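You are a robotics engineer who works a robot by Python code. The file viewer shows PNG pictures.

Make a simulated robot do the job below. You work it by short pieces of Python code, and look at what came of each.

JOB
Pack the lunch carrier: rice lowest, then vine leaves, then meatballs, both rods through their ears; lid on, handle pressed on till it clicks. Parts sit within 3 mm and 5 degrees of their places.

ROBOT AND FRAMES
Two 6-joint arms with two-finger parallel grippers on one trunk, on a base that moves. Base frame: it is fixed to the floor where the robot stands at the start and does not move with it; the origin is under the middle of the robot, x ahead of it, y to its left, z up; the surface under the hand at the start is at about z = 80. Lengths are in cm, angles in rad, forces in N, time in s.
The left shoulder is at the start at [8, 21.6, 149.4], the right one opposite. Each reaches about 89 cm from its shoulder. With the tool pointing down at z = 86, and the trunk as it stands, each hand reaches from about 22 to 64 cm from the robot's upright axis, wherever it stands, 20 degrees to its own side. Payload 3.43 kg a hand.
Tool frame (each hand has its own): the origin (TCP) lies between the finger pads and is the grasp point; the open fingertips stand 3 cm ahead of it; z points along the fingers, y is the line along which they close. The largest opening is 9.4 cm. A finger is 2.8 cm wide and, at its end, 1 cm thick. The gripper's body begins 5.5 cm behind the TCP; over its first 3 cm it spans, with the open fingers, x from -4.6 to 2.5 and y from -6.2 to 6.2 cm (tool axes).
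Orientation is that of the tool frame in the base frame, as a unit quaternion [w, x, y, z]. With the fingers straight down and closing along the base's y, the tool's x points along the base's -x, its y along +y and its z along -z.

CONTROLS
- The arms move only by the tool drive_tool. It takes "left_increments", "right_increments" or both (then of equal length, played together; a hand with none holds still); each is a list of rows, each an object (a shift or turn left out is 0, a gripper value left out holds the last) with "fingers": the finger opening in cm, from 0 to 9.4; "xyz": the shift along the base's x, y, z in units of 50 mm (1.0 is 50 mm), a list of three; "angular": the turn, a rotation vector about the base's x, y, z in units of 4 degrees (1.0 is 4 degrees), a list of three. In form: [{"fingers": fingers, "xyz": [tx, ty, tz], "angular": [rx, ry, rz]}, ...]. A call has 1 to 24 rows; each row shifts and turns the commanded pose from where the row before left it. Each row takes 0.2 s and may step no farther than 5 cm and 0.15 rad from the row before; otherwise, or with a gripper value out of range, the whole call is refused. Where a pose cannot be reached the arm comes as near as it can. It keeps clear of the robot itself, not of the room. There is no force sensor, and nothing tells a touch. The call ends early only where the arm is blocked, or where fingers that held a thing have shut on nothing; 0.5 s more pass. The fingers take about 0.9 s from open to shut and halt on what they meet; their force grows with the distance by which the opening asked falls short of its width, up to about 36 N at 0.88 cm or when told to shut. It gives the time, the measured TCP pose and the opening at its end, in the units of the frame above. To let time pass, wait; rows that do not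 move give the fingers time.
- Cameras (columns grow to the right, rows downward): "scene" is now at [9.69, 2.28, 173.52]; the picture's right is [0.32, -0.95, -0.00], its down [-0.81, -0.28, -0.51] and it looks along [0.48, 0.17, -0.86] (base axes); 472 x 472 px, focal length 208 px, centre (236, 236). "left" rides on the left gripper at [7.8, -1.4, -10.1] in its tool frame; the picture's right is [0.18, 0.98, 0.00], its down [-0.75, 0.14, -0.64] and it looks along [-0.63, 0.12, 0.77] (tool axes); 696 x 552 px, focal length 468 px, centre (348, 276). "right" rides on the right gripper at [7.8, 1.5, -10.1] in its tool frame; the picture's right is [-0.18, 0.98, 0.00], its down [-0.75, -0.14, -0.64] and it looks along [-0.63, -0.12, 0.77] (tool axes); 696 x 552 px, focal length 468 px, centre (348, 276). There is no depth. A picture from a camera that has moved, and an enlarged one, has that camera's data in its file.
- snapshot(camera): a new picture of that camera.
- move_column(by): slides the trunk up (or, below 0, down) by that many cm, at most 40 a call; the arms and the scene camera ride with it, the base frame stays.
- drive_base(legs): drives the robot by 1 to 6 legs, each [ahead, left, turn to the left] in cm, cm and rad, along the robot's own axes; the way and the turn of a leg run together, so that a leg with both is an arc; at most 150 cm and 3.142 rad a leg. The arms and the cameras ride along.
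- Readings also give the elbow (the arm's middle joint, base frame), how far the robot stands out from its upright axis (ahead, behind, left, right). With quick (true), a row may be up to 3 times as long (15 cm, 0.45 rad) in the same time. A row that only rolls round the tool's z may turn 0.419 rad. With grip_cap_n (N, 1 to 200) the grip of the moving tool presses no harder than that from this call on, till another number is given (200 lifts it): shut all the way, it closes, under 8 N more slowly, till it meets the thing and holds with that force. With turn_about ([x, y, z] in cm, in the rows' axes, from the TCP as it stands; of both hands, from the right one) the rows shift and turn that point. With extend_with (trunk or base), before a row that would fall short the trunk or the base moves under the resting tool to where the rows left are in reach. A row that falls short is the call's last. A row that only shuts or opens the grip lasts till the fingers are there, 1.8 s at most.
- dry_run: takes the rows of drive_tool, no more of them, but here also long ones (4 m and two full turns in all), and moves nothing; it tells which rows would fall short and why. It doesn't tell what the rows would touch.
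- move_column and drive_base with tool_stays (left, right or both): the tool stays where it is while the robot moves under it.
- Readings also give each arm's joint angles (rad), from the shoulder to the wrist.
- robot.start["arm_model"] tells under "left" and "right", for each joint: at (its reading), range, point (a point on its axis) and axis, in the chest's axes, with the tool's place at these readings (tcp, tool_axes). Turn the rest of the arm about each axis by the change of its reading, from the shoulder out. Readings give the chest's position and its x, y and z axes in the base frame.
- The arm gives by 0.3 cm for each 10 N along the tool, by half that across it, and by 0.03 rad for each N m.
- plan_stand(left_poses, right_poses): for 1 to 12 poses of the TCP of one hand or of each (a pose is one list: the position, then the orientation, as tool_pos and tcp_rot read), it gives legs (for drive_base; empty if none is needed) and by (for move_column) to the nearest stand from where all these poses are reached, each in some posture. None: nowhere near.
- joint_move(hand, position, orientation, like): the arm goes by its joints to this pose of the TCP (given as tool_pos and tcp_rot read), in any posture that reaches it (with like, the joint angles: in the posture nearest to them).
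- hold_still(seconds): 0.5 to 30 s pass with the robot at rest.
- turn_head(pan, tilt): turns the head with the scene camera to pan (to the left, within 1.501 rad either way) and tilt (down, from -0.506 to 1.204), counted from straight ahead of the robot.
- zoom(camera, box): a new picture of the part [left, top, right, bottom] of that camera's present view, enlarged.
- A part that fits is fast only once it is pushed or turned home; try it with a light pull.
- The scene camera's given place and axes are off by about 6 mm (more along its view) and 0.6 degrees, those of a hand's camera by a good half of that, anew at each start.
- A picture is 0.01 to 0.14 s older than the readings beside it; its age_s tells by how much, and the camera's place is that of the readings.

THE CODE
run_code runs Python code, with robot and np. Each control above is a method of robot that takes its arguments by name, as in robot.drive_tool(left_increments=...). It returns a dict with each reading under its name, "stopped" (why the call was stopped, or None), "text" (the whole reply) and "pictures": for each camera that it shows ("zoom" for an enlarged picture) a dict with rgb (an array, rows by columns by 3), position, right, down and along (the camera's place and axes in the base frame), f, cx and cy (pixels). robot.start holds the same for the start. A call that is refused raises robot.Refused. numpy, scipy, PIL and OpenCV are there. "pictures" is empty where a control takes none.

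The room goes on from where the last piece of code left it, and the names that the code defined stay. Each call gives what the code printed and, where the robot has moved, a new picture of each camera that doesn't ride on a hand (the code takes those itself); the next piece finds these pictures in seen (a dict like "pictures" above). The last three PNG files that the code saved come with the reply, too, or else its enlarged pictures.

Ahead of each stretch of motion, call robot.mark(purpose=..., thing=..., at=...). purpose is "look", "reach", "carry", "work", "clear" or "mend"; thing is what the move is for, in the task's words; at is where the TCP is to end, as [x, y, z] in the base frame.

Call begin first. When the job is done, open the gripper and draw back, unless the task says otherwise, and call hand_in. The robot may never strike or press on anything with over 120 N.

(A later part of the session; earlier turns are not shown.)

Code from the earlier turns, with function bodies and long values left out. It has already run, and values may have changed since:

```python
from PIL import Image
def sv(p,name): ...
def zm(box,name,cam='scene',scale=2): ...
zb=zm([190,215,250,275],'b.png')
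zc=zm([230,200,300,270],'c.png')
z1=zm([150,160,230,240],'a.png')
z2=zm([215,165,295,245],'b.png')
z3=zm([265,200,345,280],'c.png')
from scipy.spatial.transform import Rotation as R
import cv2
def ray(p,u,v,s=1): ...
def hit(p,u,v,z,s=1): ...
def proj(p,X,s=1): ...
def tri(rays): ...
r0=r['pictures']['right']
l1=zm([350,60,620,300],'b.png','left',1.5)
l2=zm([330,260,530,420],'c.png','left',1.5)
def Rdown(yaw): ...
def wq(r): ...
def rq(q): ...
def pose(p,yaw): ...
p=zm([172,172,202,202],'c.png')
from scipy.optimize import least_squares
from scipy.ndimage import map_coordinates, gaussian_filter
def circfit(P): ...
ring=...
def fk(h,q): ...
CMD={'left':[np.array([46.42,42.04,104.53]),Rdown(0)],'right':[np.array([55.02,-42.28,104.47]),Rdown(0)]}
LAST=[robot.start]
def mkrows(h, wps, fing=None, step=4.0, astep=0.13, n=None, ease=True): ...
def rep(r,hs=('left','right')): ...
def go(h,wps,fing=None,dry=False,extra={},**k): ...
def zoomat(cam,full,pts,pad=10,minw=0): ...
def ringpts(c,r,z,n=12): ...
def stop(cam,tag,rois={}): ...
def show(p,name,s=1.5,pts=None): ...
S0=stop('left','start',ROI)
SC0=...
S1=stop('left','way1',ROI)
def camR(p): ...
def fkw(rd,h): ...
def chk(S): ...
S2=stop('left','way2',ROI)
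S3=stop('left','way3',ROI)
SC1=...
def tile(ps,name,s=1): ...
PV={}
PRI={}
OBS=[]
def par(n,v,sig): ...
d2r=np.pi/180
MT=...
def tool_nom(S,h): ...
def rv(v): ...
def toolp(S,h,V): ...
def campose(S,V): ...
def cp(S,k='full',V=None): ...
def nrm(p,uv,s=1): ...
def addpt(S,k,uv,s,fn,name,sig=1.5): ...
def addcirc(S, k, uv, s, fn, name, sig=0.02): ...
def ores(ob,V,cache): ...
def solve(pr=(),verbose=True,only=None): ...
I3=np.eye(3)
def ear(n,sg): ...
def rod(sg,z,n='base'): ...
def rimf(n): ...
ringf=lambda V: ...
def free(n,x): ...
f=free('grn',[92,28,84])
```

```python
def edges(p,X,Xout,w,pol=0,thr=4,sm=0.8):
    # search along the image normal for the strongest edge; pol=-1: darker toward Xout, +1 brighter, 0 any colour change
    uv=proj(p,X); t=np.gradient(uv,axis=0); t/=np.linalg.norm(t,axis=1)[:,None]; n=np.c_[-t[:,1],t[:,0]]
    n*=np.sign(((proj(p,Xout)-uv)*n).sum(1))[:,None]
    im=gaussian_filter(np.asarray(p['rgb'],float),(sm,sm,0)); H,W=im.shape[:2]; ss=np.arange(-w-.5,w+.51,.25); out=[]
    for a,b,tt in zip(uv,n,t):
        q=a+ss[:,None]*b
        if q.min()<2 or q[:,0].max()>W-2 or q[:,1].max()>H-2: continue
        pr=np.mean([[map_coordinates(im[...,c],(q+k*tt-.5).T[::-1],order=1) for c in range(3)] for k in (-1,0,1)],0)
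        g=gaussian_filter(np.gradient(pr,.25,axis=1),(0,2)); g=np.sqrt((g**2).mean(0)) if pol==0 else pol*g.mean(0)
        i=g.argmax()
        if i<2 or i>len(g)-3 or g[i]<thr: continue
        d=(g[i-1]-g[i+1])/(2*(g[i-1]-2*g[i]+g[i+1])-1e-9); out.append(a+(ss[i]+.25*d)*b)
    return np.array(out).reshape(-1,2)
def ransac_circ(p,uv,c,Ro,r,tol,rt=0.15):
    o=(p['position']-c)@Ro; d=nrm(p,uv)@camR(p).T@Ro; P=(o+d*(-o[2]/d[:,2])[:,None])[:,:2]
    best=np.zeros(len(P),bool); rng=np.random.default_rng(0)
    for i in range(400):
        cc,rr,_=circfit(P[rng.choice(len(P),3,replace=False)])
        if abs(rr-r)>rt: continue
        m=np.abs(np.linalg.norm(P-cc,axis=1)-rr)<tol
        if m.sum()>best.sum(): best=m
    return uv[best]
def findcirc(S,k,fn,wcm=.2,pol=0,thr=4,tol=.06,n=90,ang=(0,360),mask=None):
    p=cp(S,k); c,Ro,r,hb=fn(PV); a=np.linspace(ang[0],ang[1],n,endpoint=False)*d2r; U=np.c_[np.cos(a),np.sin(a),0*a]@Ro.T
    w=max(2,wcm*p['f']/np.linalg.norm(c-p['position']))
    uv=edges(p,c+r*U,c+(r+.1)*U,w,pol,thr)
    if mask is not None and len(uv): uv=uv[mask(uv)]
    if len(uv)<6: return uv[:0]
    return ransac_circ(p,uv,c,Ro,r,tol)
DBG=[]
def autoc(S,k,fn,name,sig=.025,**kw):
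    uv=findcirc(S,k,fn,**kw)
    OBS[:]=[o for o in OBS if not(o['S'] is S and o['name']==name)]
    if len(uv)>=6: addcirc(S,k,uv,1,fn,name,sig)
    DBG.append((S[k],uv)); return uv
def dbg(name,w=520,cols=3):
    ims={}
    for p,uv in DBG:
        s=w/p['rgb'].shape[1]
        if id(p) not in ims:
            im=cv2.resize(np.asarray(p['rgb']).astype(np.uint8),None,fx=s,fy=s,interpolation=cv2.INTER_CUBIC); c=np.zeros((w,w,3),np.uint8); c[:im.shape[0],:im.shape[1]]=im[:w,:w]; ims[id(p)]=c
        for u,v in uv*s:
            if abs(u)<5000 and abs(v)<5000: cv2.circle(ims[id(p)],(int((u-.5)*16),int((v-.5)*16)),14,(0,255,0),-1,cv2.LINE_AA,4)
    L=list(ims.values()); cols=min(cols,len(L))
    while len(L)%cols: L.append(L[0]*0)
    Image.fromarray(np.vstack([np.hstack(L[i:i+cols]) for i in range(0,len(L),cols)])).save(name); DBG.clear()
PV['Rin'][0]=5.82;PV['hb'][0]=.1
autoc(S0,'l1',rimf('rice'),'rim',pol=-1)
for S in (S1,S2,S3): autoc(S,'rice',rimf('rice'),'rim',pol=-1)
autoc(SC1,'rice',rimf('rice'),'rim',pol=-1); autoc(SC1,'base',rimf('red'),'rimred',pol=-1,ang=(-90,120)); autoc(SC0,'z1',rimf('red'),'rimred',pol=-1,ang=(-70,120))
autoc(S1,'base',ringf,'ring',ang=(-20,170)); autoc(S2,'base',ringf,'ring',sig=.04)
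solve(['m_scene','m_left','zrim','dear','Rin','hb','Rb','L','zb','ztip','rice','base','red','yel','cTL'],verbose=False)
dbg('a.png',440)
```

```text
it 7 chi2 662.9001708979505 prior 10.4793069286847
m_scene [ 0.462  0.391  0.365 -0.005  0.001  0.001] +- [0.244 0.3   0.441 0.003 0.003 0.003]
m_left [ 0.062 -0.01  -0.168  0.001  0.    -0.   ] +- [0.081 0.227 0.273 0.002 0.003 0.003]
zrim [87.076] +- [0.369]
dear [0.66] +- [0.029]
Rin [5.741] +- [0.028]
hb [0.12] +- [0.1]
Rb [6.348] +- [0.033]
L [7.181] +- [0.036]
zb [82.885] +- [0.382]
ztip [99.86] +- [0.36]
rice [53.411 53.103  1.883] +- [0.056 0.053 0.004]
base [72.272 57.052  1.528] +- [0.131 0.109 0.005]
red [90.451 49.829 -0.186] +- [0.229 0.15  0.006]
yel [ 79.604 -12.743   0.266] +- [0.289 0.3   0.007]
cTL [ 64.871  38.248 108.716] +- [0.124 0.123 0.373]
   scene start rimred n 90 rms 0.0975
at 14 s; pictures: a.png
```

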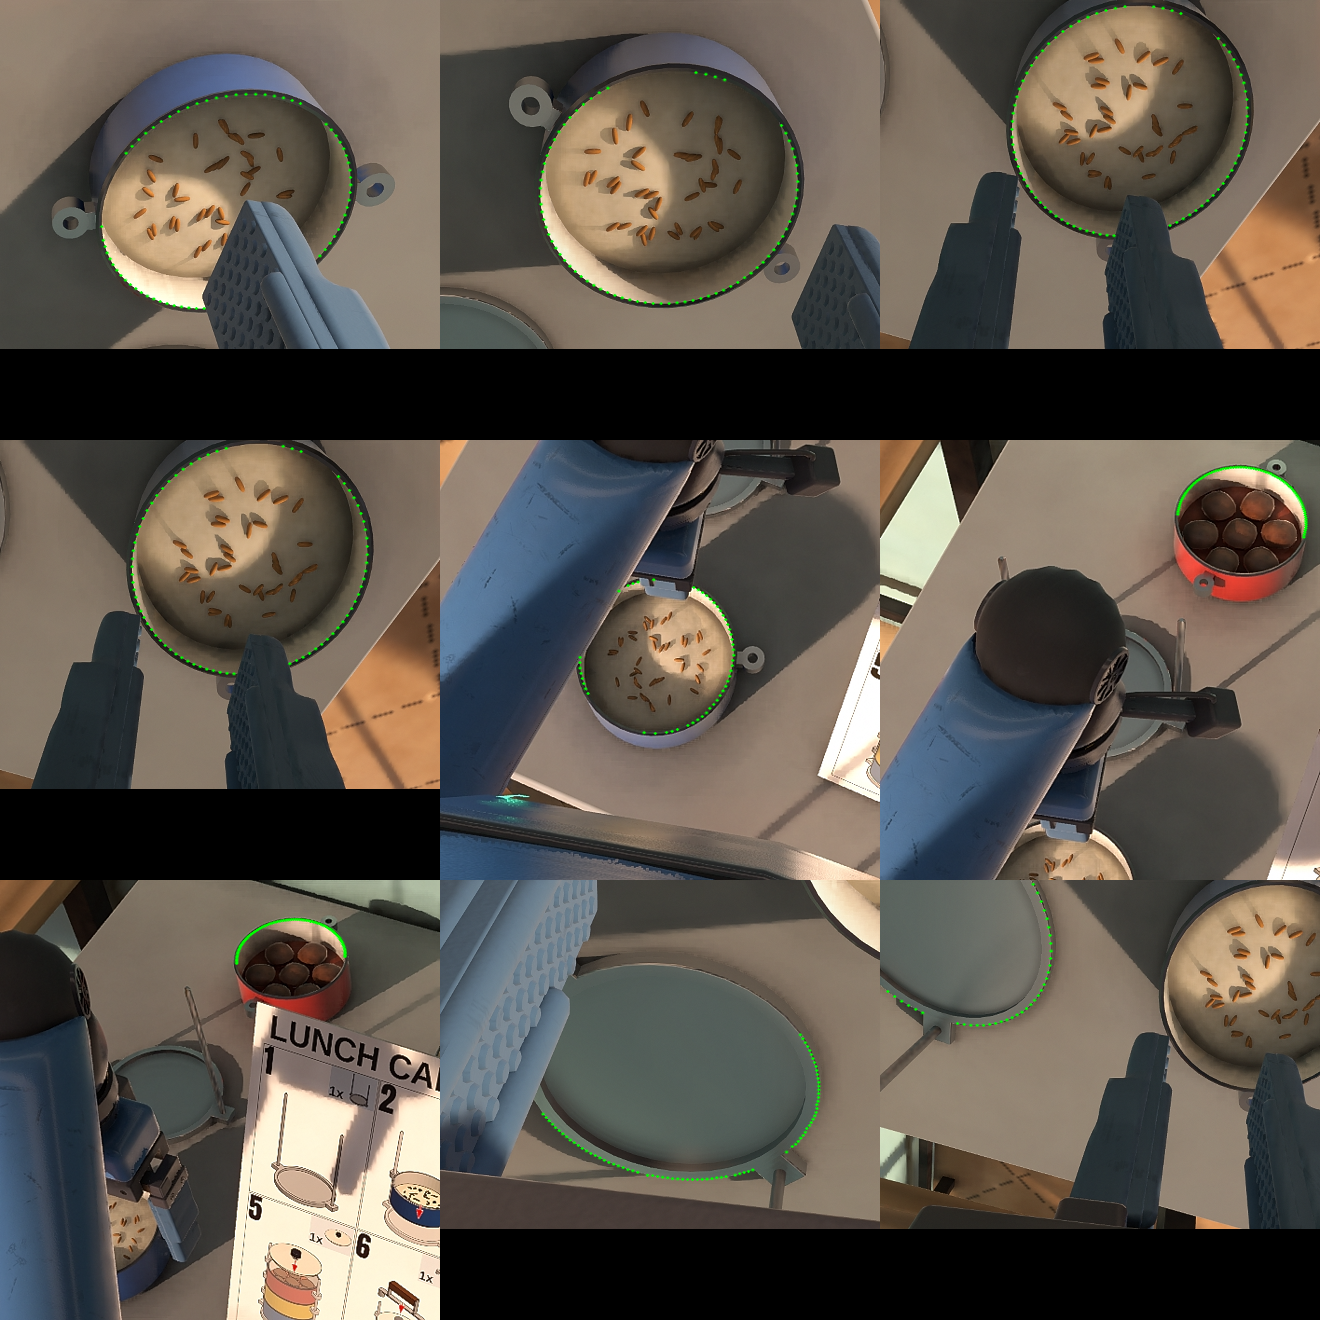

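```python
PRI['hb']=(np.array([0.]),np.array([1e-3])); PV['hb'][0]=0
KEY=['m_scene','m_left','zrim','dear','Rin','Rb','L','zb','ztip','rice','base']
solve(KEY,verbose=False)
def wall(n,ang,z,r=None):
    r=r or PV['Rin'][0]+0.05
    return np.array([PV[n][0]+r*np.cos(ang),PV[n][1]+r*np.sin(ang),z])
yaw=PV['rice'][2]/d2r; g=wall('rice',PV['rice'][2]-np.pi/2,92); print(g,yaw)
robot.mark(purpose='reach',thing='rice tin',at=[g[0],g[1],87.8])
r=go('left',[(g+[-.3,-.3,3],Rdown(yaw-1)),(g,Rdown(yaw))],fing=2.4)
S4=stop('left','pre_rice',{'rice':ringpts(PV['rice'],8.3,86.5)})
show(S4['full'],'a.png',pts=proj(cp(S4),np.r_[ringpts(PV['rice'],PV['Rin'][0],PV['zrim'][0],40),[ear('rice',1)(PV),ear('rice',-1)(PV)]]))
```

```text
it 1 chi2 99.21383214526085 prior 10.470806975524908
m_scene [ 0.462  0.401  0.358 -0.005  0.001  0.001] +- [0.244 0.3   0.441 0.003 0.003 0.003]
m_left [ 0.061 -0.01  -0.171  0.001  0.    -0.   ] +- [0.081 0.227 0.273 0.002 0.003 0.003]
zrim [87.077] +- [0.369]
dear [0.661] +- [0.029]
Rin [5.742] +- [0.028]
Rb [6.349] +- [0.033]
L [7.182] +- [0.036]
zb [82.885] +- [0.382]
ztip [99.86] +- [0.36]
rice [53.411 53.104  1.883] +- [0.056 0.053 0.004]
base [72.274 57.053  1.528] +- [0.131 0.109 0.005]
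[58.923 54.884 92.   ] 107.90091098785102
t 14.8 stopped None base [22.89, 37.19, -0.001] chest [23.01, 37.38, 149.32]
  left [58.86, 54.66, 92.15] d [-0.063 -0.224  0.15 ] drot [0.16  0.025 0.171] w 2.41 q [-0.159, -0.201, 0.0, 1.873, -0.002, -1.674, 2.039] el [27.14, 59.37, 113.26]
at 15 s; pictures: scene, a.png
```

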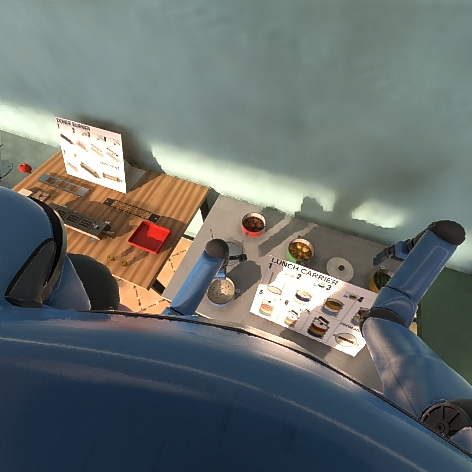

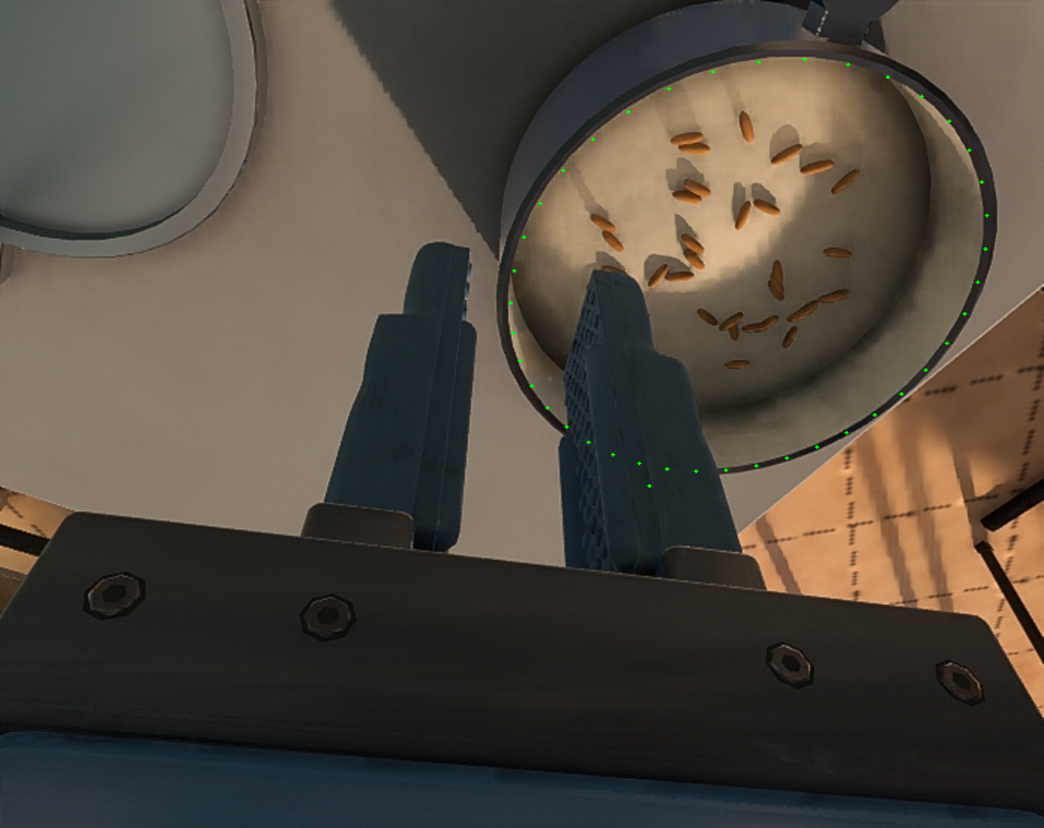

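```python
autoc(S4,'full',rimf('rice'),'rim',pol=-1,wcm=.3); autoc(S4,'full',ringf,'ring',sig=.04); DBG.clear()
solve(KEY,verbose=['pre_rice'])
def camtool(S,k='full',V=None):
    V=V or PV; c=S['cam']; m=V['m_'+c]; Rc=MT[c][1].as_matrix(); o=MT[c][0]+Rc@m[:3]; Rc=Rc@rv(m[3:])
    p=dict(S[k]); p.update(position=o,right=Rc[:,0],down=Rc[:,1],along=Rc[:,2]); return p
def hitax(p,u,v,ax,val,s=1):
    o,d=ray(p,u,v,s); return o+d*(val-o[ax])/d[ax]
pt=camtool(S1)
print(proj(pt,[[1.4,-4.7,3],[-1.4,-4.7,3],[1.4,4.7,3],[-1.4,4.7,3]],1.5))
# same finger corner at two openings
for a,b,sg in (((293,219),(470,249),-1),((755,298),(594,270),1)):
    o1,d1=ray(pt,*a,1.5); o2,d2=ray(pt,*b,1.5); print(tri([(o1-[0,sg*4.705,0],d1),(o2-[0,sg*1.205,0],d2)]))
p4=cp(S4)
for q in [(930,200),(900,295),(820,375),(740,408),(540,360)]:
    print(least_squares(lambda z:np.linalg.norm(hit(p4,*q,z[0],1.5)[:2]-PV['rice'][:2])-PV['Rin'][0],[84]).x)
for q in [(690,2),(600,42),(530,120)]:
    print('bot',least_squares(lambda z:np.linalg.norm(hit(p4,*q,z[0],1.5)[:2]-PV['rice'][:2])-PV['Rin'][0]-.2,[83]).x)
```

```text
it 1 chi2 104.8757482807255 prior 11.489233470168793
m_scene [ 0.489  0.394  0.261 -0.005  0.     0.001] +- [0.237 0.299 0.409 0.003 0.003 0.003]
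m_left [ 0.047 -0.023 -0.167  0.001  0.    -0.   ] +- [0.074 0.226 0.271 0.002 0.003 0.003]
zrim [87.019] +- [0.358]
dear [0.661] +- [0.029]
Rin [5.752] +- [0.023]
Rb [6.361] +- [0.028]
L [7.195] +- [0.03]
zb [82.827] +- [0.368]
ztip [99.828] +- [0.355]
rice [53.437 53.121  1.883] +- [0.048 0.048 0.004]
base [72.334 57.077  1.528] +- [0.108 0.103 0.005]
   left pre_rice rim n 71 rms 0.0060
   left pre_rice ring n 29 rms 0.0180
[[297.698 212.199]
 [299.913 329.932]
 [747.562 289.113]
 [702.217 390.911]]
(array([ 1.327, -0.045,  2.826]), [0.0, 0.0])
(array([1.367, 0.106, 2.734]), [0.007, 0.007])
[84.264]
[84.43]
[84.478]
[84.438]
[85.005]
bot [81.945]
bot [81.937]
bot [81.981]
at 15 s; pictures: none, as the robot has not moved
```

```python
t,Rt=toolp(S4,'left',PV); print('actual-cmd',t-CMD['left'][0],np.degrees((R.from_matrix(Rt)*CMD['left'][1].inv()).as_rotvec()))
def sync(S,h):
    t,Rt=toolp(S,h,PV); CMD[h]=[t.copy(),R.from_matrix(Rt)]
def grip(h,w,**k):
    r=robot.drive_tool(**{h+'_increments':[{'fingers':float(w)}]},**k); rep(r,(h,)); return r
sync(S4,'left')
yaw=PV['rice'][2]/d2r; g=wall('rice',PV['rice'][2]-np.pi/2,87.8)
r=go('left',[(g,Rdown(yaw))],n=3)
S5=stop('left','at_rice')
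r=grip('left',0)
S6=stop('left','grip_rice')
robot.mark(purpose='carry',thing='rice tin',at=[78.1,56.8,88.3])
r=go('left',[(g+[0,0,2],Rdown(yaw)),(g+[1.5,.6,9],Rdown(yaw-8))],step=3)
S7=stop('left','lift_rice')
tile([S5['full'],S6['full']],'a.png'); show(S7['full'],'b.png')
```

```text
actual-cmd [-0.112 -0.203  0.129] [0.138 0.128 0.111]
t 15.9 stopped None base [22.89, 37.2, -0.001] chest [22.73, 37.45, 149.42]
  left [59.06, 55.06, 88.01] d [0.102 0.156 0.21 ] drot [0.067 0.093 0.18 ] w 2.41 q [-0.143, -0.185, 0.0, 1.728, 0.0, -1.546, 2.023] el [27.68, 59.47, 113.19]
t 16.6 stopped None base [22.9, 37.19, -0.001] chest [22.74, 37.29, 149.5]
  left [59.04, 54.97, 88.11] d [0.082 0.066 0.31 ] drot [-0.118  0.228  0.087] w 0.35 q [-0.143, -0.185, 0.0, 1.73, 0.002, -1.548, 2.023] el [27.68, 59.47, 113.19]
t 18.1 stopped None base [22.89, 37.2, -0.001] chest [22.85, 37.41, 149.44]
  left [60.52, 55.73, 96.73] d [ 0.062  0.226 -0.07 ] drot [-0.147 -0.175  0.247] w 0.02 q [-0.112, -0.152, 0.0, 1.974, 0.002, -1.819, 1.855] el [28.76, 59.23, 112.99]
at 18 s; pictures: scene, a.png, b.png
```

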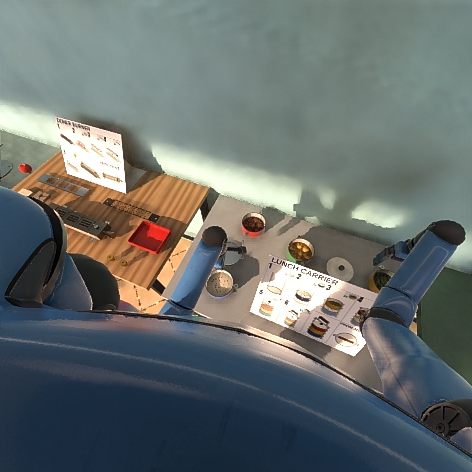

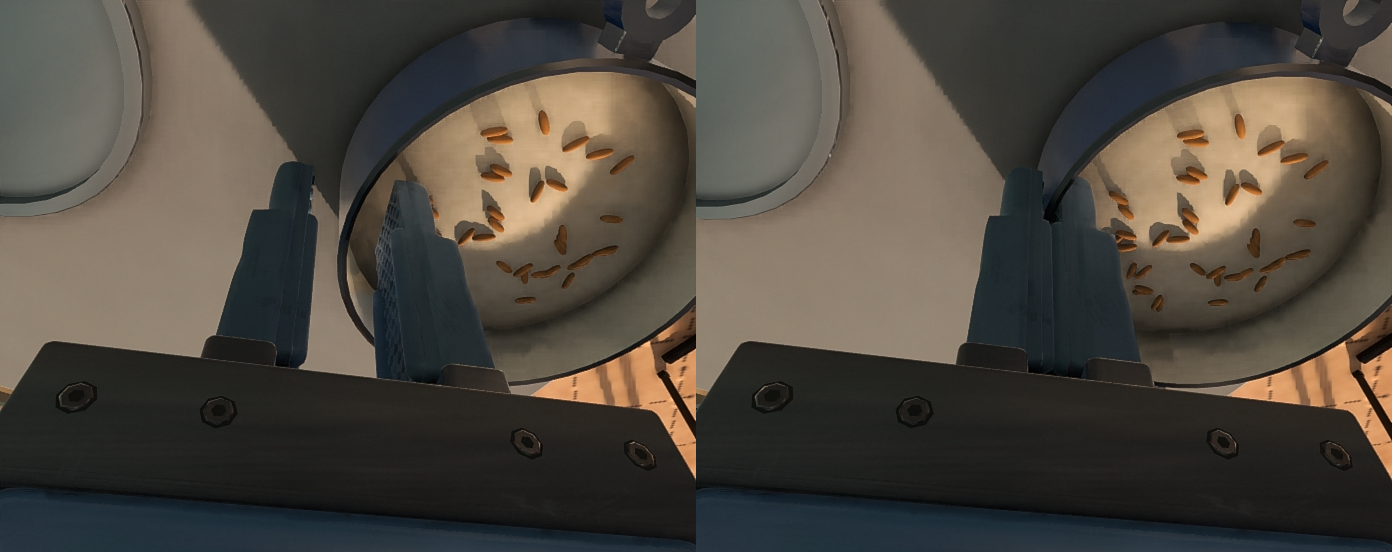

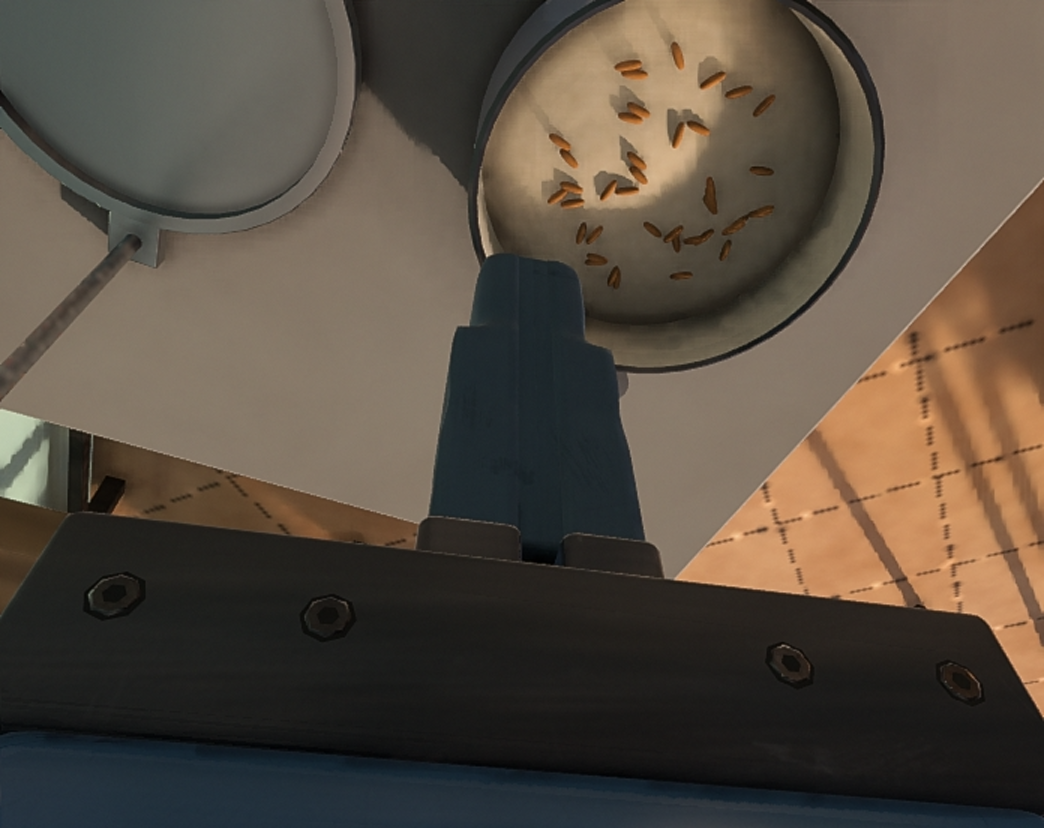

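```python
par('rice2',PV['rice'],[5,5,1])
addpt(S7,'full',(132,243),1.5,rod(1,'zb'),'footL')
autoc(S7,'full',rimf('rice2'),'rim',pol=-1,wcm=.6); autoc(S7,'full',ringf,'ring',sig=.04,ang=(30,150))
autoc(S5,'full',rimf('rice'),'rim',pol=-1,wcm=.3,thr=2); autoc(S5,'full',ringf,'ring',sig=.04,ang=(30,150))
par('rice6',[*PV['rice'][:2],87,0,0],[5,5,5,1,1])
f6=lambda V:(V['rice6'][:3],rv([V['rice6'][3],V['rice6'][4],0]),V['Rin'][0],0)
autoc(S6,'full',f6,'rim',pol=-1,wcm=.3,thr=2); autoc(S6,'full',ringf,'ring',sig=.04,ang=(30,150))
solve(KEY+['rice2','rice6'],verbose=['at_rice','grip_rice','lift_rice']); dbg('a.png',440)
for S in (S4,S5,S6,S7): print(S['tag'],toolp(S,'left',PV)[0],toolp(S,'left',PV)[0]-S['cmd']['left'][0])
im=np.asarray(S6['full']['rgb'])[130:330,260:460].astype(float); im=(255*(im/255)**.55).astype(np.uint8)
Image.fromarray(cv2.resize(im,None,fx=4,fy=4,interpolation=cv2.INTER_CUBIC)).save('b.png')
p=zm([0,150,330,420],'c.png','right',1.4)
```

```text
it 3 chi2 127.83231011317682 prior 17.35289721640333
m_scene [ 0.438  0.397  0.325 -0.005  0.001  0.001] +- [0.231 0.298 0.381 0.003 0.003 0.003]
m_left [ 0.075 -0.019 -0.169 -0.     0.     0.   ] +- [0.068 0.224 0.269 0.001 0.002 0.003]
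zrim [87.079] +- [0.351]
dear [0.661] +- [0.029]
Rin [5.745] +- [0.018]
Rb [6.348] +- [0.023]
L [7.189] +- [0.025]
zb [82.924] +- [0.357]
ztip [99.888] +- [0.351]
rice [53.431 53.138  1.882] +- [0.042 0.045 0.004]
base [72.29  57.071  1.528] +- [0.087 0.098 0.005]
rice2 [55.949 54.814  1.883] +- [0.081 0.075 1.   ]
rice6 [53.372 53.129 87.017  0.004  0.006] +- [0.068 0.069 0.356 0.006 0.006]
   left lift_rice footL [ 0.1 -1.9]
   left lift_rice rim n 7 rms 0.0026
   left lift_rice ring n 60 rms 0.0164
   left at_rice rim n 53 rms 0.0047
   left at_rice ring n 22 rms 0.0073
   left grip_rice rim n 43 rms 0.0128
   left grip_rice ring n 20 rms 0.0252
pre_rice [58.823 54.703 92.15 ] [-0.1  -0.18  0.15]
at_rice [58.981 55.053 88.103] [0.023 0.149 0.303]
grip_rice [59.005 54.917 88.111] [0.047 0.013 0.311]
lift_rice [60.448 55.772 96.816] [-0.011  0.268  0.016]
at 18 s; pictures: a.png, b.png, c.png
```

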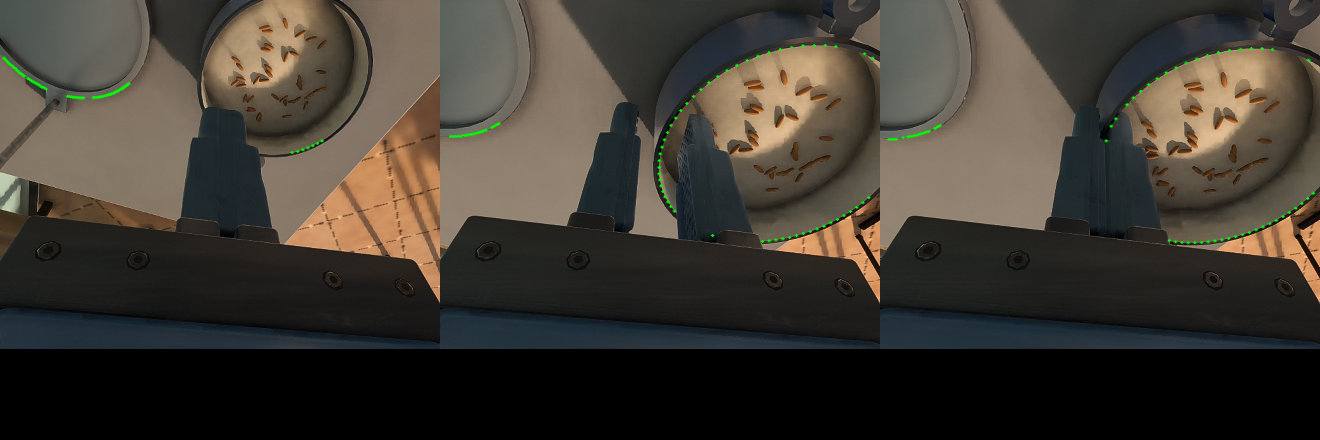

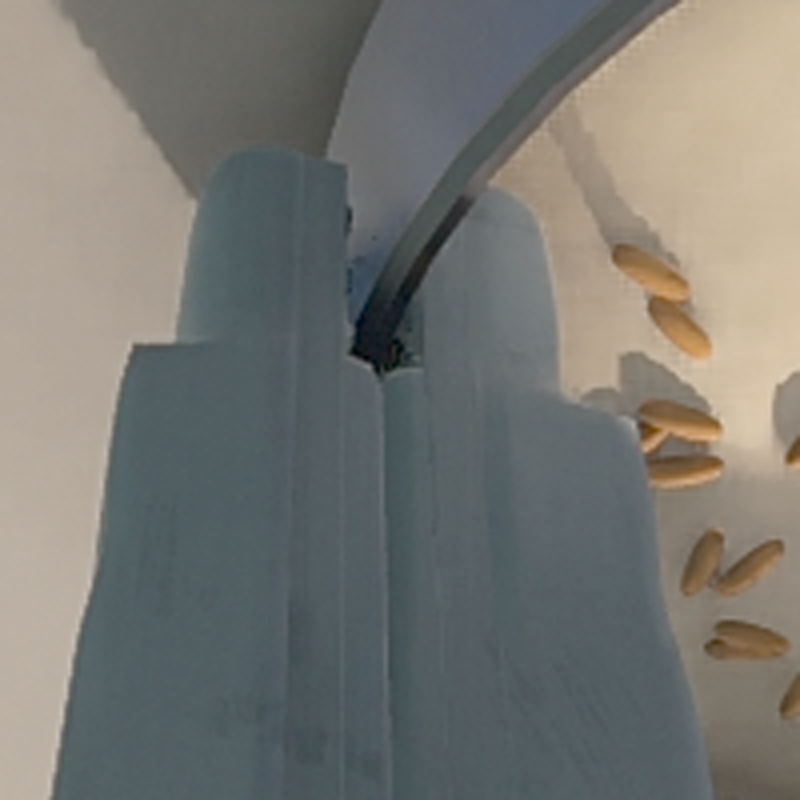

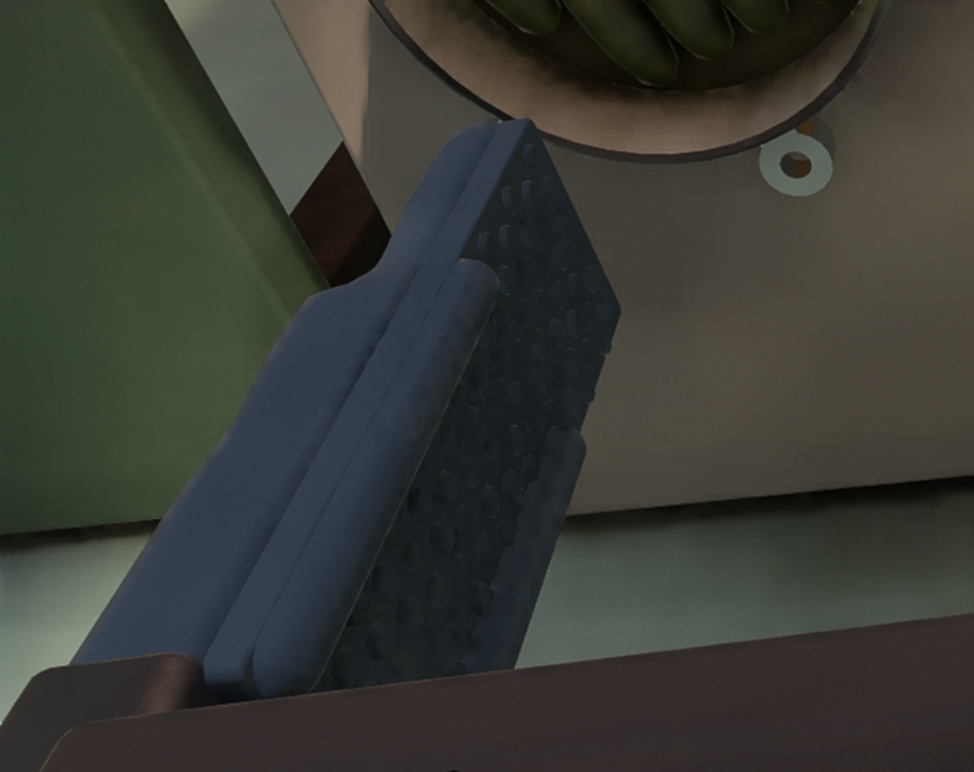

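```python
p7=cp(S7)
q=[(478,215),(490,135),(560,35),(873,140),(850,60),(850,250),(770,335),(660,368)]
c,rr,e=circfit([hit(p7,*a,PV['zrim'][0],1.5) for a in q]); print(c,rr,e)
PV['rice2'][:2]=c
autoc(S7,'full',rimf('rice2'),'rim',pol=-1,wcm=.25,thr=2)
solve(['rice','rice2','base','zrim'],verbose=['lift_rice']); DBG.clear()
p7=cp(S7); p4=cp(S4)
A=np.array([hit(p4,*a,84.6,1.5) for a in [(746,126),(846,180),(837,252),(737,364)]]); B=np.array([hit(p7,*a,84.6,1.5) for a in [(677,54),(764,105),(762,170),(681,275)]])
print(A,B); a=A-A.mean(0); b=B-B.mean(0); print('turn',np.degrees(np.arctan2(np.cross(a[:,:2],b[:,:2]).sum(),(a*b).sum())))
SC2=stop('scene','slip',{'rice':ringpts((54.7,53.9),9.5,84)})
tile([SC1['rice'],SC2['rice']],'a.png',1.5)
print(LAST[0]['text'])
```

```text
[55.937 54.829] 5.811082077371282 0.0785686590315473
it 1 chi2 130.1207835648413 prior 18.73010949452623
rice [53.43  53.133  1.882] +- [0.042 0.045 0.004]
rice2 [56.007 54.809  1.883] +- [0.054 0.057 1.   ]
base [72.282 57.06   1.528] +- [0.086 0.098 0.005]
zrim [87.098] +- [0.35]
   left lift_rice footL [-0.  -1.9]
   left lift_rice ring n 60 rms 0.0165
   left lift_rice rim n 63 rms 0.0066
[[55.044 49.908 84.6  ]
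 [51.883 49.73  84.6  ]
 [50.597 51.346 84.6  ]
 [50.539 55.666 84.6  ]] [[57.227 51.341 84.6  ]
 [54.071 51.659 84.6  ]
 [53.018 53.389 84.6  ]
 [53.612 57.647 84.6  ]]
turn -8.311138807309645
t: 18.1
left_tool_pos: [60.52, 55.73, 96.73]
left_tcp_rot: [0.0, 0.767, -0.642, 0.002]
left_width: 0.02
left_joint angles: [-0.112, -0.152, 0.0, 1.974, 0.002, -1.819, 1.855]
left_elbow: [28.76, 59.23, 112.99]
right_tool_pos: [78.2, -4.66, 104.45]
right_tcp_rot: [0.0, -0.003, 1.0, 0.0]
right_width: 9.41
right_joint angles: [0.414, 0.48, 0.0, 1.396, 0.0, -1.874, -0.414]
right_elbow: [49.42, 8.04, 119.03]
left joints allow a turn about the tool's z of: [4.712, -1.047]
trunk travel left (down, up): [-82.5, 1.5]
robot x, y, heading: [22.89, 37.2, -0.001]
stands out: [60.1, 40.6, 36.7, 48.5]
chest position: [22.85, 37.41, 149.44]
chest axes: [[1.0, 0.0046, 0.0], [-0.0046, 1.0, 0.0001], [0.0, -0.0001, 1.0]]
head pan, tilt: [0.33, 1.037]
at 18 s; pictures: a.png
```

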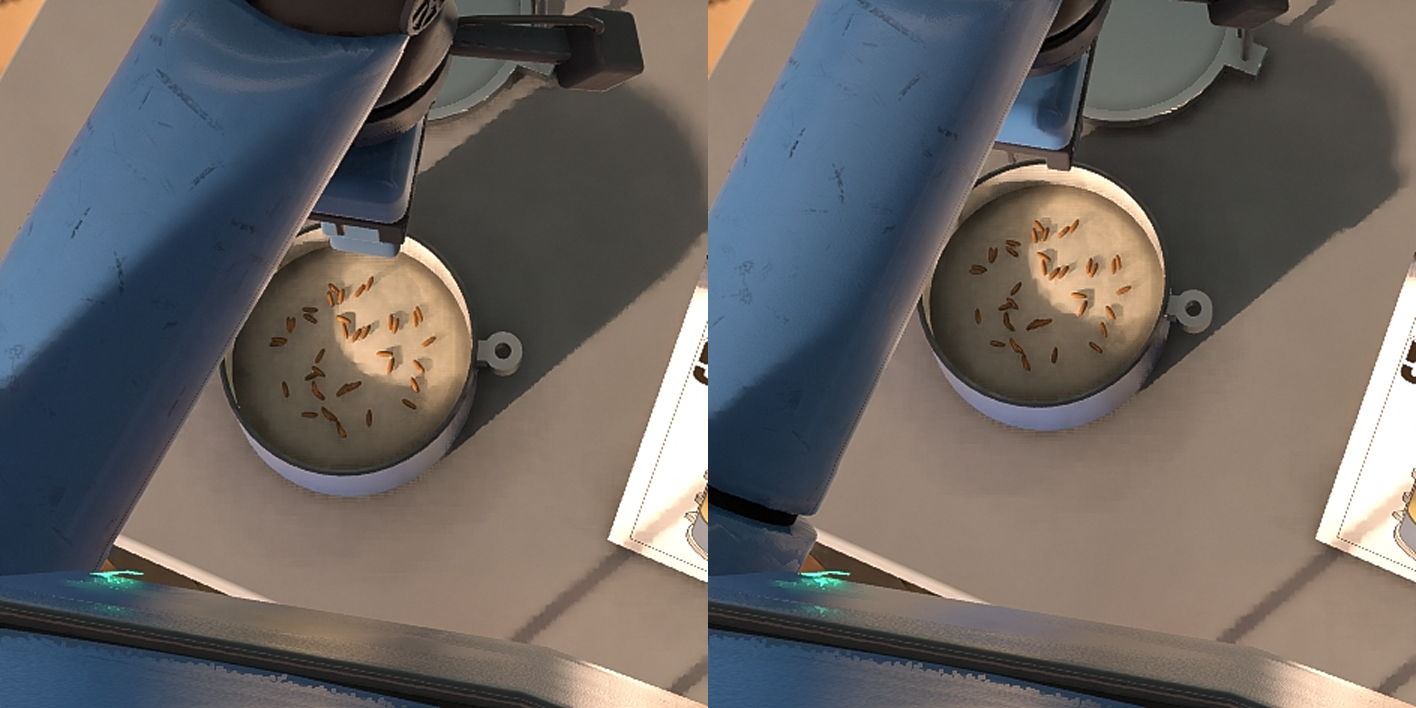

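```python
PV['rice2'][2]=PV['rice'][2]-8.3*d2r
SC2['same']=SC1
addpt(SC2,'rice',(1193-708,309),1.5,ear('rice2',-1),'earR',1)
solve(['rice2'],verbose=['slip'])
for S in (S0,S1,S2,S3,S4,S5,S6,S7):
    rd=S['rd']; p,Rt,_=fk('left',rd['left_joint angles'])
    print(S['tag'],'fk z',round(p[2]+149.37,2),'cmd',S['cmd']['left'][0],'est',toolp(S,'left',PV)[0],'chest',rd['chest position'],rd['chest axes'][2])
print(S5['rd']['text'][-400:]); print(S6['rd']['text'][:200])
pt=camtool(S6)
for nm,q in (('tip inner',(348,163)),('tip outer',(200,200)),('step in',(180,343)),('step out',(133,346)),('ridge end',(362,358)),('ridge in',(385,500)),('r tip outer',(545,240)),('r step in',(560,398)),('r step out',(635,422))):
    print(nm,hitax(pt,260+q[0]/4,130+q[1]/4,0,1.4))
pf=zoomat('scene',SC2['full'],[[78,0,101],[78,1,112]]); show(pf,'a.png',2)
pg=zm([290,155,430,265],'b.png','left',1.4)
```

```text
it 1 chi2 130.25871784577936 prior 18.86021907037888
rice2 [56.008 54.814  1.743] +- [0.053 0.055 0.009]
   scene slip earR [0.3 0. ]
start fk z 104.59 cmd [ 46.42  42.04 104.53] est [ 46.475  42.082 104.474] chest [-0.01, 0.04, 149.37] [0.0002, 0.0, 1.0]
way1 fk z 103.25 cmd [ 51.5  46.8 103.2] est [ 51.558  46.766 103.262] chest [-0.02, 0.03, 149.37] [0.0002, 0.0, 1.0]
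way2 fk z 100.99 cmd [ 57.   52.5 101. ] est [ 57.059  52.492 101.03 ] chest [-0.04, 0.03, 149.37] [0.0, -0.0001, 1.0]
way3 fk z 101.0 cmd [ 57.   52.5 101. ] est [ 56.949  52.545 100.961] chest [22.95, 37.51, 149.35] [0.0004, 0.0003, 1.0]
pre_rice fk z 92.17 cmd [58.923 54.884 92.   ] est [58.822 54.696 92.162] chest [23.01, 37.38, 149.32] [0.0003, 0.0, 1.0]
at_rice fk z 88.01 cmd [58.958 54.904 87.8  ] est [58.98  55.047 88.116] chest [22.73, 37.45, 149.42] [-0.0013, -0.0002, 1.0]
grip_rice fk z 88.07 cmd [58.958 54.904 87.8  ] est [59.005 54.919 88.112] chest [22.74, 37.29, 149.5] [-0.0004, -0.0005, 1.0]
lift_rice fk z 96.82 cmd [60.458 55.504 96.8  ] est [60.454 55.798 96.764] chest [22.85, 37.41, 149.44] [0.0, -0.0001, 1.0]
95, 0.0, -1.874, -0.414]
right_elbow: [49.42, 8.04, 119.03]
left joints allow a turn about the tool's z of: [4.887, -0.873]
trunk travel left (down, up): [-82.5, 1.5]
robot x, y, heading: [22.89, 37.2, -0.001]
stands out: [59.9, 40.6, 36.7, 48.5]
chest position: [22.73, 37.45, 149.42]
chest axes: [[1.0, 0.0047, 0.0013], [-0.0047, 1.0, 0.0002], [-0.0013, -0.0002, 1.0]]
head pan, tilt: [0.33, 1.037]
t: 16.6
left_tool_pos: [59.04, 54.97, 88.11]
left_tcp_rot: [0.002, 0.809, -0.588, -0.001]
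left_width: 0.35
left_joint angles: [-0.143, -0.185, 0.0, 1.73, 0.002, -1.548, 2.023]
left_elbow: [27.68, 59.4
tip inner [ 1.4   -0.194  2.712]
tip outer [ 1.4   -1.265  1.771]
step in [ 1.4   -1.276 -0.108]
step out [ 1.4   -1.565 -0.225]
ridge end [ 1.4   -0.1    0.049]
ridge in [ 1.4    0.03  -1.436]
r tip outer [1.4   1.285 2.025]
r step in [ 1.4    1.214 -0.058]
r step out [ 1.4    1.703 -0.202]
at 18 s; pictures: a.png, b.png
```

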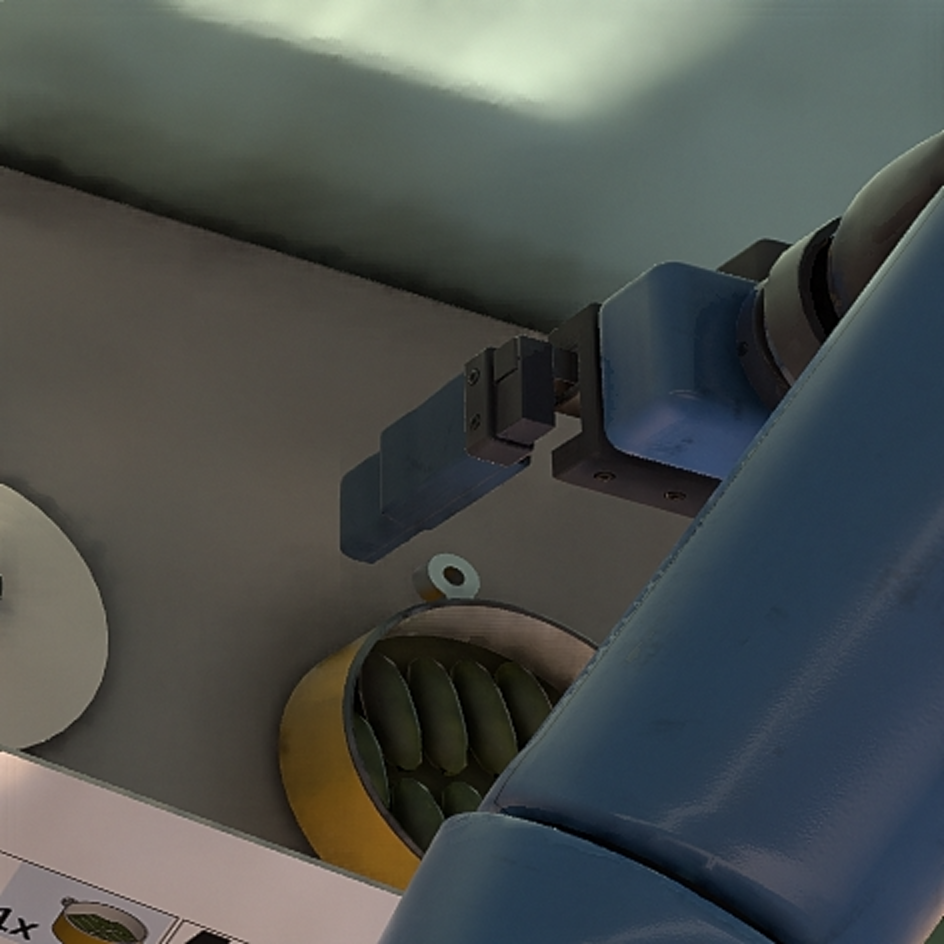

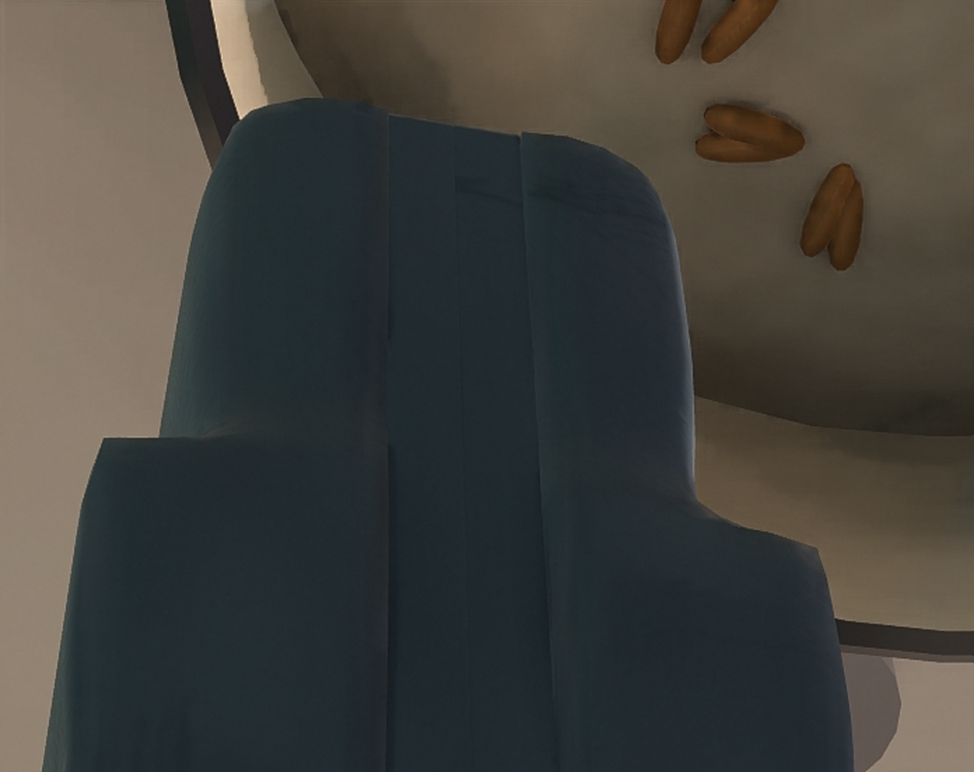

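```python
CMD['left']=[CMD['left'][0]+np.array([0.0,0.15,0.0]),CMD['left'][1]]
yaw=PV['rice2'][2]/d2r; g=wall('rice2',PV['rice2'][2]-np.pi/2,88.15,5.83)
robot.mark(purpose='mend',thing='rice tin',at=list(map(float,g)))
r=go('left',[(g+[0,0,4.5],Rdown(yaw)),(g,Rdown(yaw))],fing=2.4,step=1.8)
S8=stop('left','at_rice2')
r=robot.drive_tool(left_increments=[{'fingers':0},{'fingers':0}]); rep(r,('left',))
S9=stop('left','grip_rice2')
r=go('left',[(g+[0,0,1.3],Rdown(yaw))],fing=0,n=3)
S10=stop('left','lift_rice2')
tile([S8['full'],S9['full']],'a.png'); show(S10['full'],'b.png')
```

```text
t 19.8 stopped None base [22.89, 37.2, -0.001] chest [22.87, 37.42, 149.44]
  left [61.67, 55.89, 88.17] d [-0.082  0.078  0.02 ] drot [-0.175  0.148  0.375] w 2.4 q [-0.106, -0.117, 0.0, 1.667, 0.002, -1.55, 1.85] el [30.32, 59.04, 113.1]
t 20.8 stopped None base [22.9, 37.2, -0.001] chest [22.85, 37.41, 149.43]
  left [61.74, 55.86, 88.13] d [-0.012  0.048 -0.02 ] drot [-0.088  0.074  0.375] w 0.39 q [-0.106, -0.117, 0.0, 1.667, 0.0, -1.55, 1.852] el [30.13, 59.18, 113.2]
t 21.8 stopped None base [22.89, 37.19, -0.001] chest [22.9, 37.43, 149.43]
  left [61.78, 55.9, 89.38] d [ 0.028  0.088 -0.07 ] drot [ 0.028 -0.323  0.375] w 0.39 q [-0.108, -0.124, 0.0, 1.71, 0.0, -1.581, 1.852] el [30.23, 59.08, 113.02]
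at 22 s; pictures: scene, a.png, b.png
```

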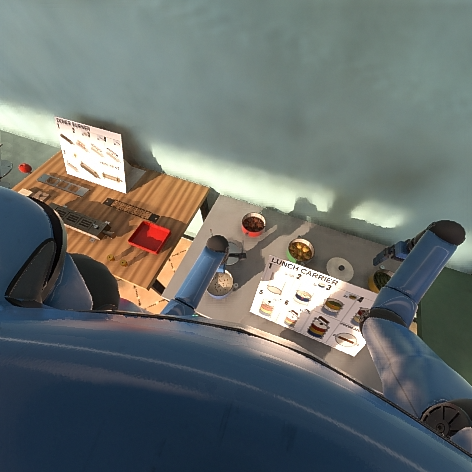

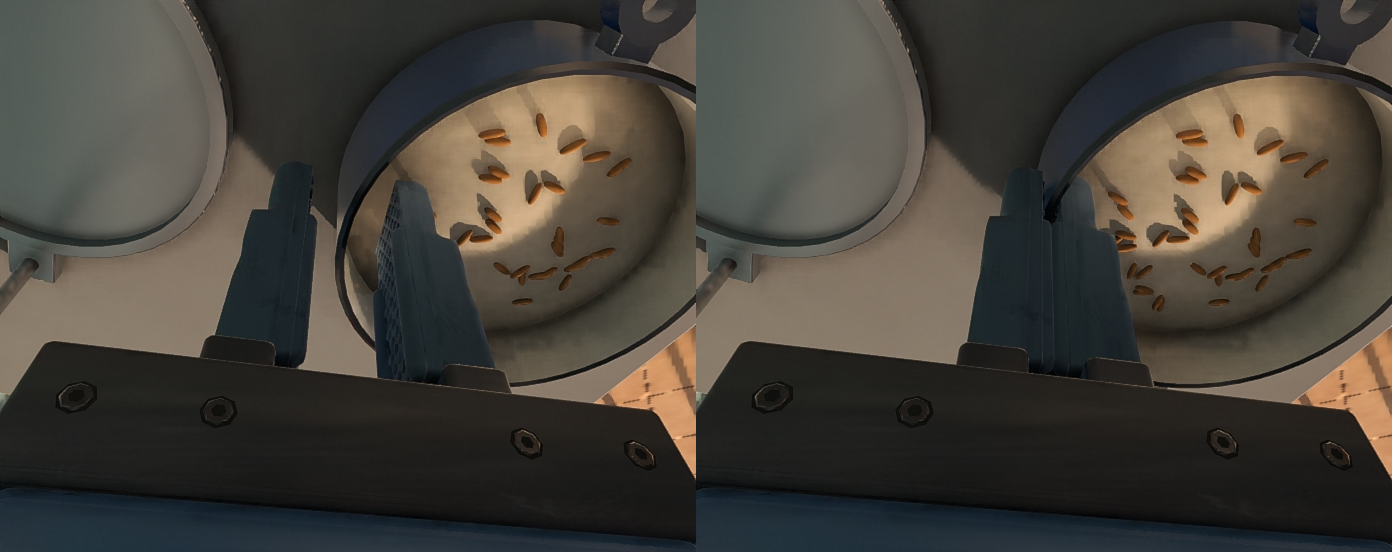

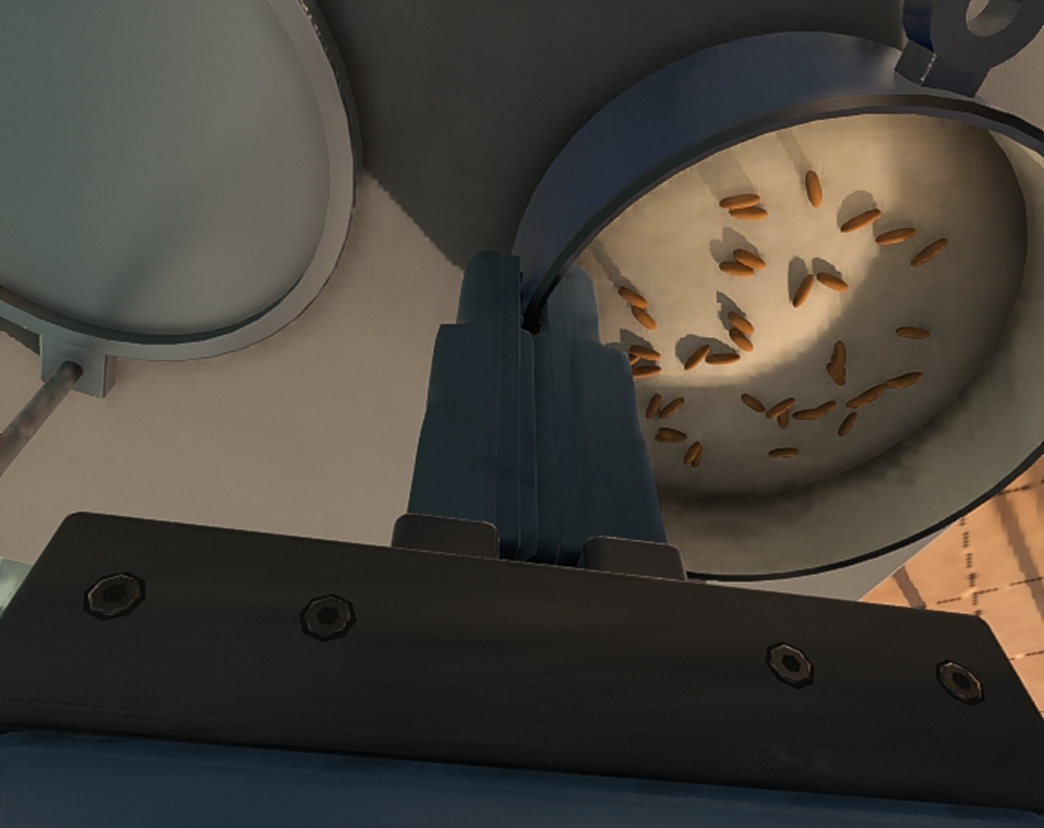

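```python
def flow(A,B,boxes):
    out=[]
    a=cv2.cvtColor(np.asarray(A['rgb']).astype(np.uint8),cv2.COLOR_RGB2GRAY); b=cv2.cvtColor(np.asarray(B['rgb']).astype(np.uint8),cv2.COLOR_RGB2GRAY)
    a,b=[(gaussian_filter(np.log(x+10.),1)-gaussian_filter(np.log(x+10.),4)).astype(np.float32) for x in (a,b)]
    b=np.pad(b,20)
    for x0,y0,x1,y1 in boxes:
        m=cv2.matchTemplate(b[y0:y1+40,x0:x1+40],a[y0:y1,x0:x1],cv2.TM_CCOEFF_NORMED); j,i=np.unravel_index(m[1:-1,1:-1].argmax(),(39,39)); i+=1;j+=1
        f=lambda l,c,r:(l-r)/(2*(l-2*c+r))
        out.append([i-20+f(*m[j,i-1:i+2]),j-20+f(*m[j-1:j+2,i]),m[j,i]])
    return np.array(out).round(2).tolist()
BX=[(470,105,640,205),(490,225,625,310),(615,0,690,70)]
print(flow(S9['full'],S10['full'],BX))
r=robot.hold_still(seconds=2); rep(r,('left',))
S11=stop('left','hold_rice2'); print(flow(S10['full'],S11['full'],BX))
S11['ear']=zm([570,0,696,100],'a.png','left',1.5)
SC3=stop('scene','hold',{'rice':ringpts((58,54),9.5,85)}); SC3['same']=SC1; show(SC3['rice'],'b.png',2)
```

```text
[[-0.33, -0.2, 0.97], [-0.8, -0.37, 0.91], [-0.39, -0.14, 0.95]]
t 23.8 stopped None base [22.89, 37.19, -0.001] chest [22.9, 37.43, 149.43]
  left [61.79, 55.91, 89.37] d [ 0.038  0.098 -0.08 ] drot [ 0.028 -0.323  0.375] w 0.39 q [-0.108, -0.124, 0.0, 1.71, 0.0, -1.581, 1.852] el [30.23, 59.08, 113.02]
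[[-0.09, -0.07, 0.99], [-0.15, -0.13, 0.98], [-0.08, -0.03, 0.99]]
at 24 s; pictures: scene, a.png, b.png
```

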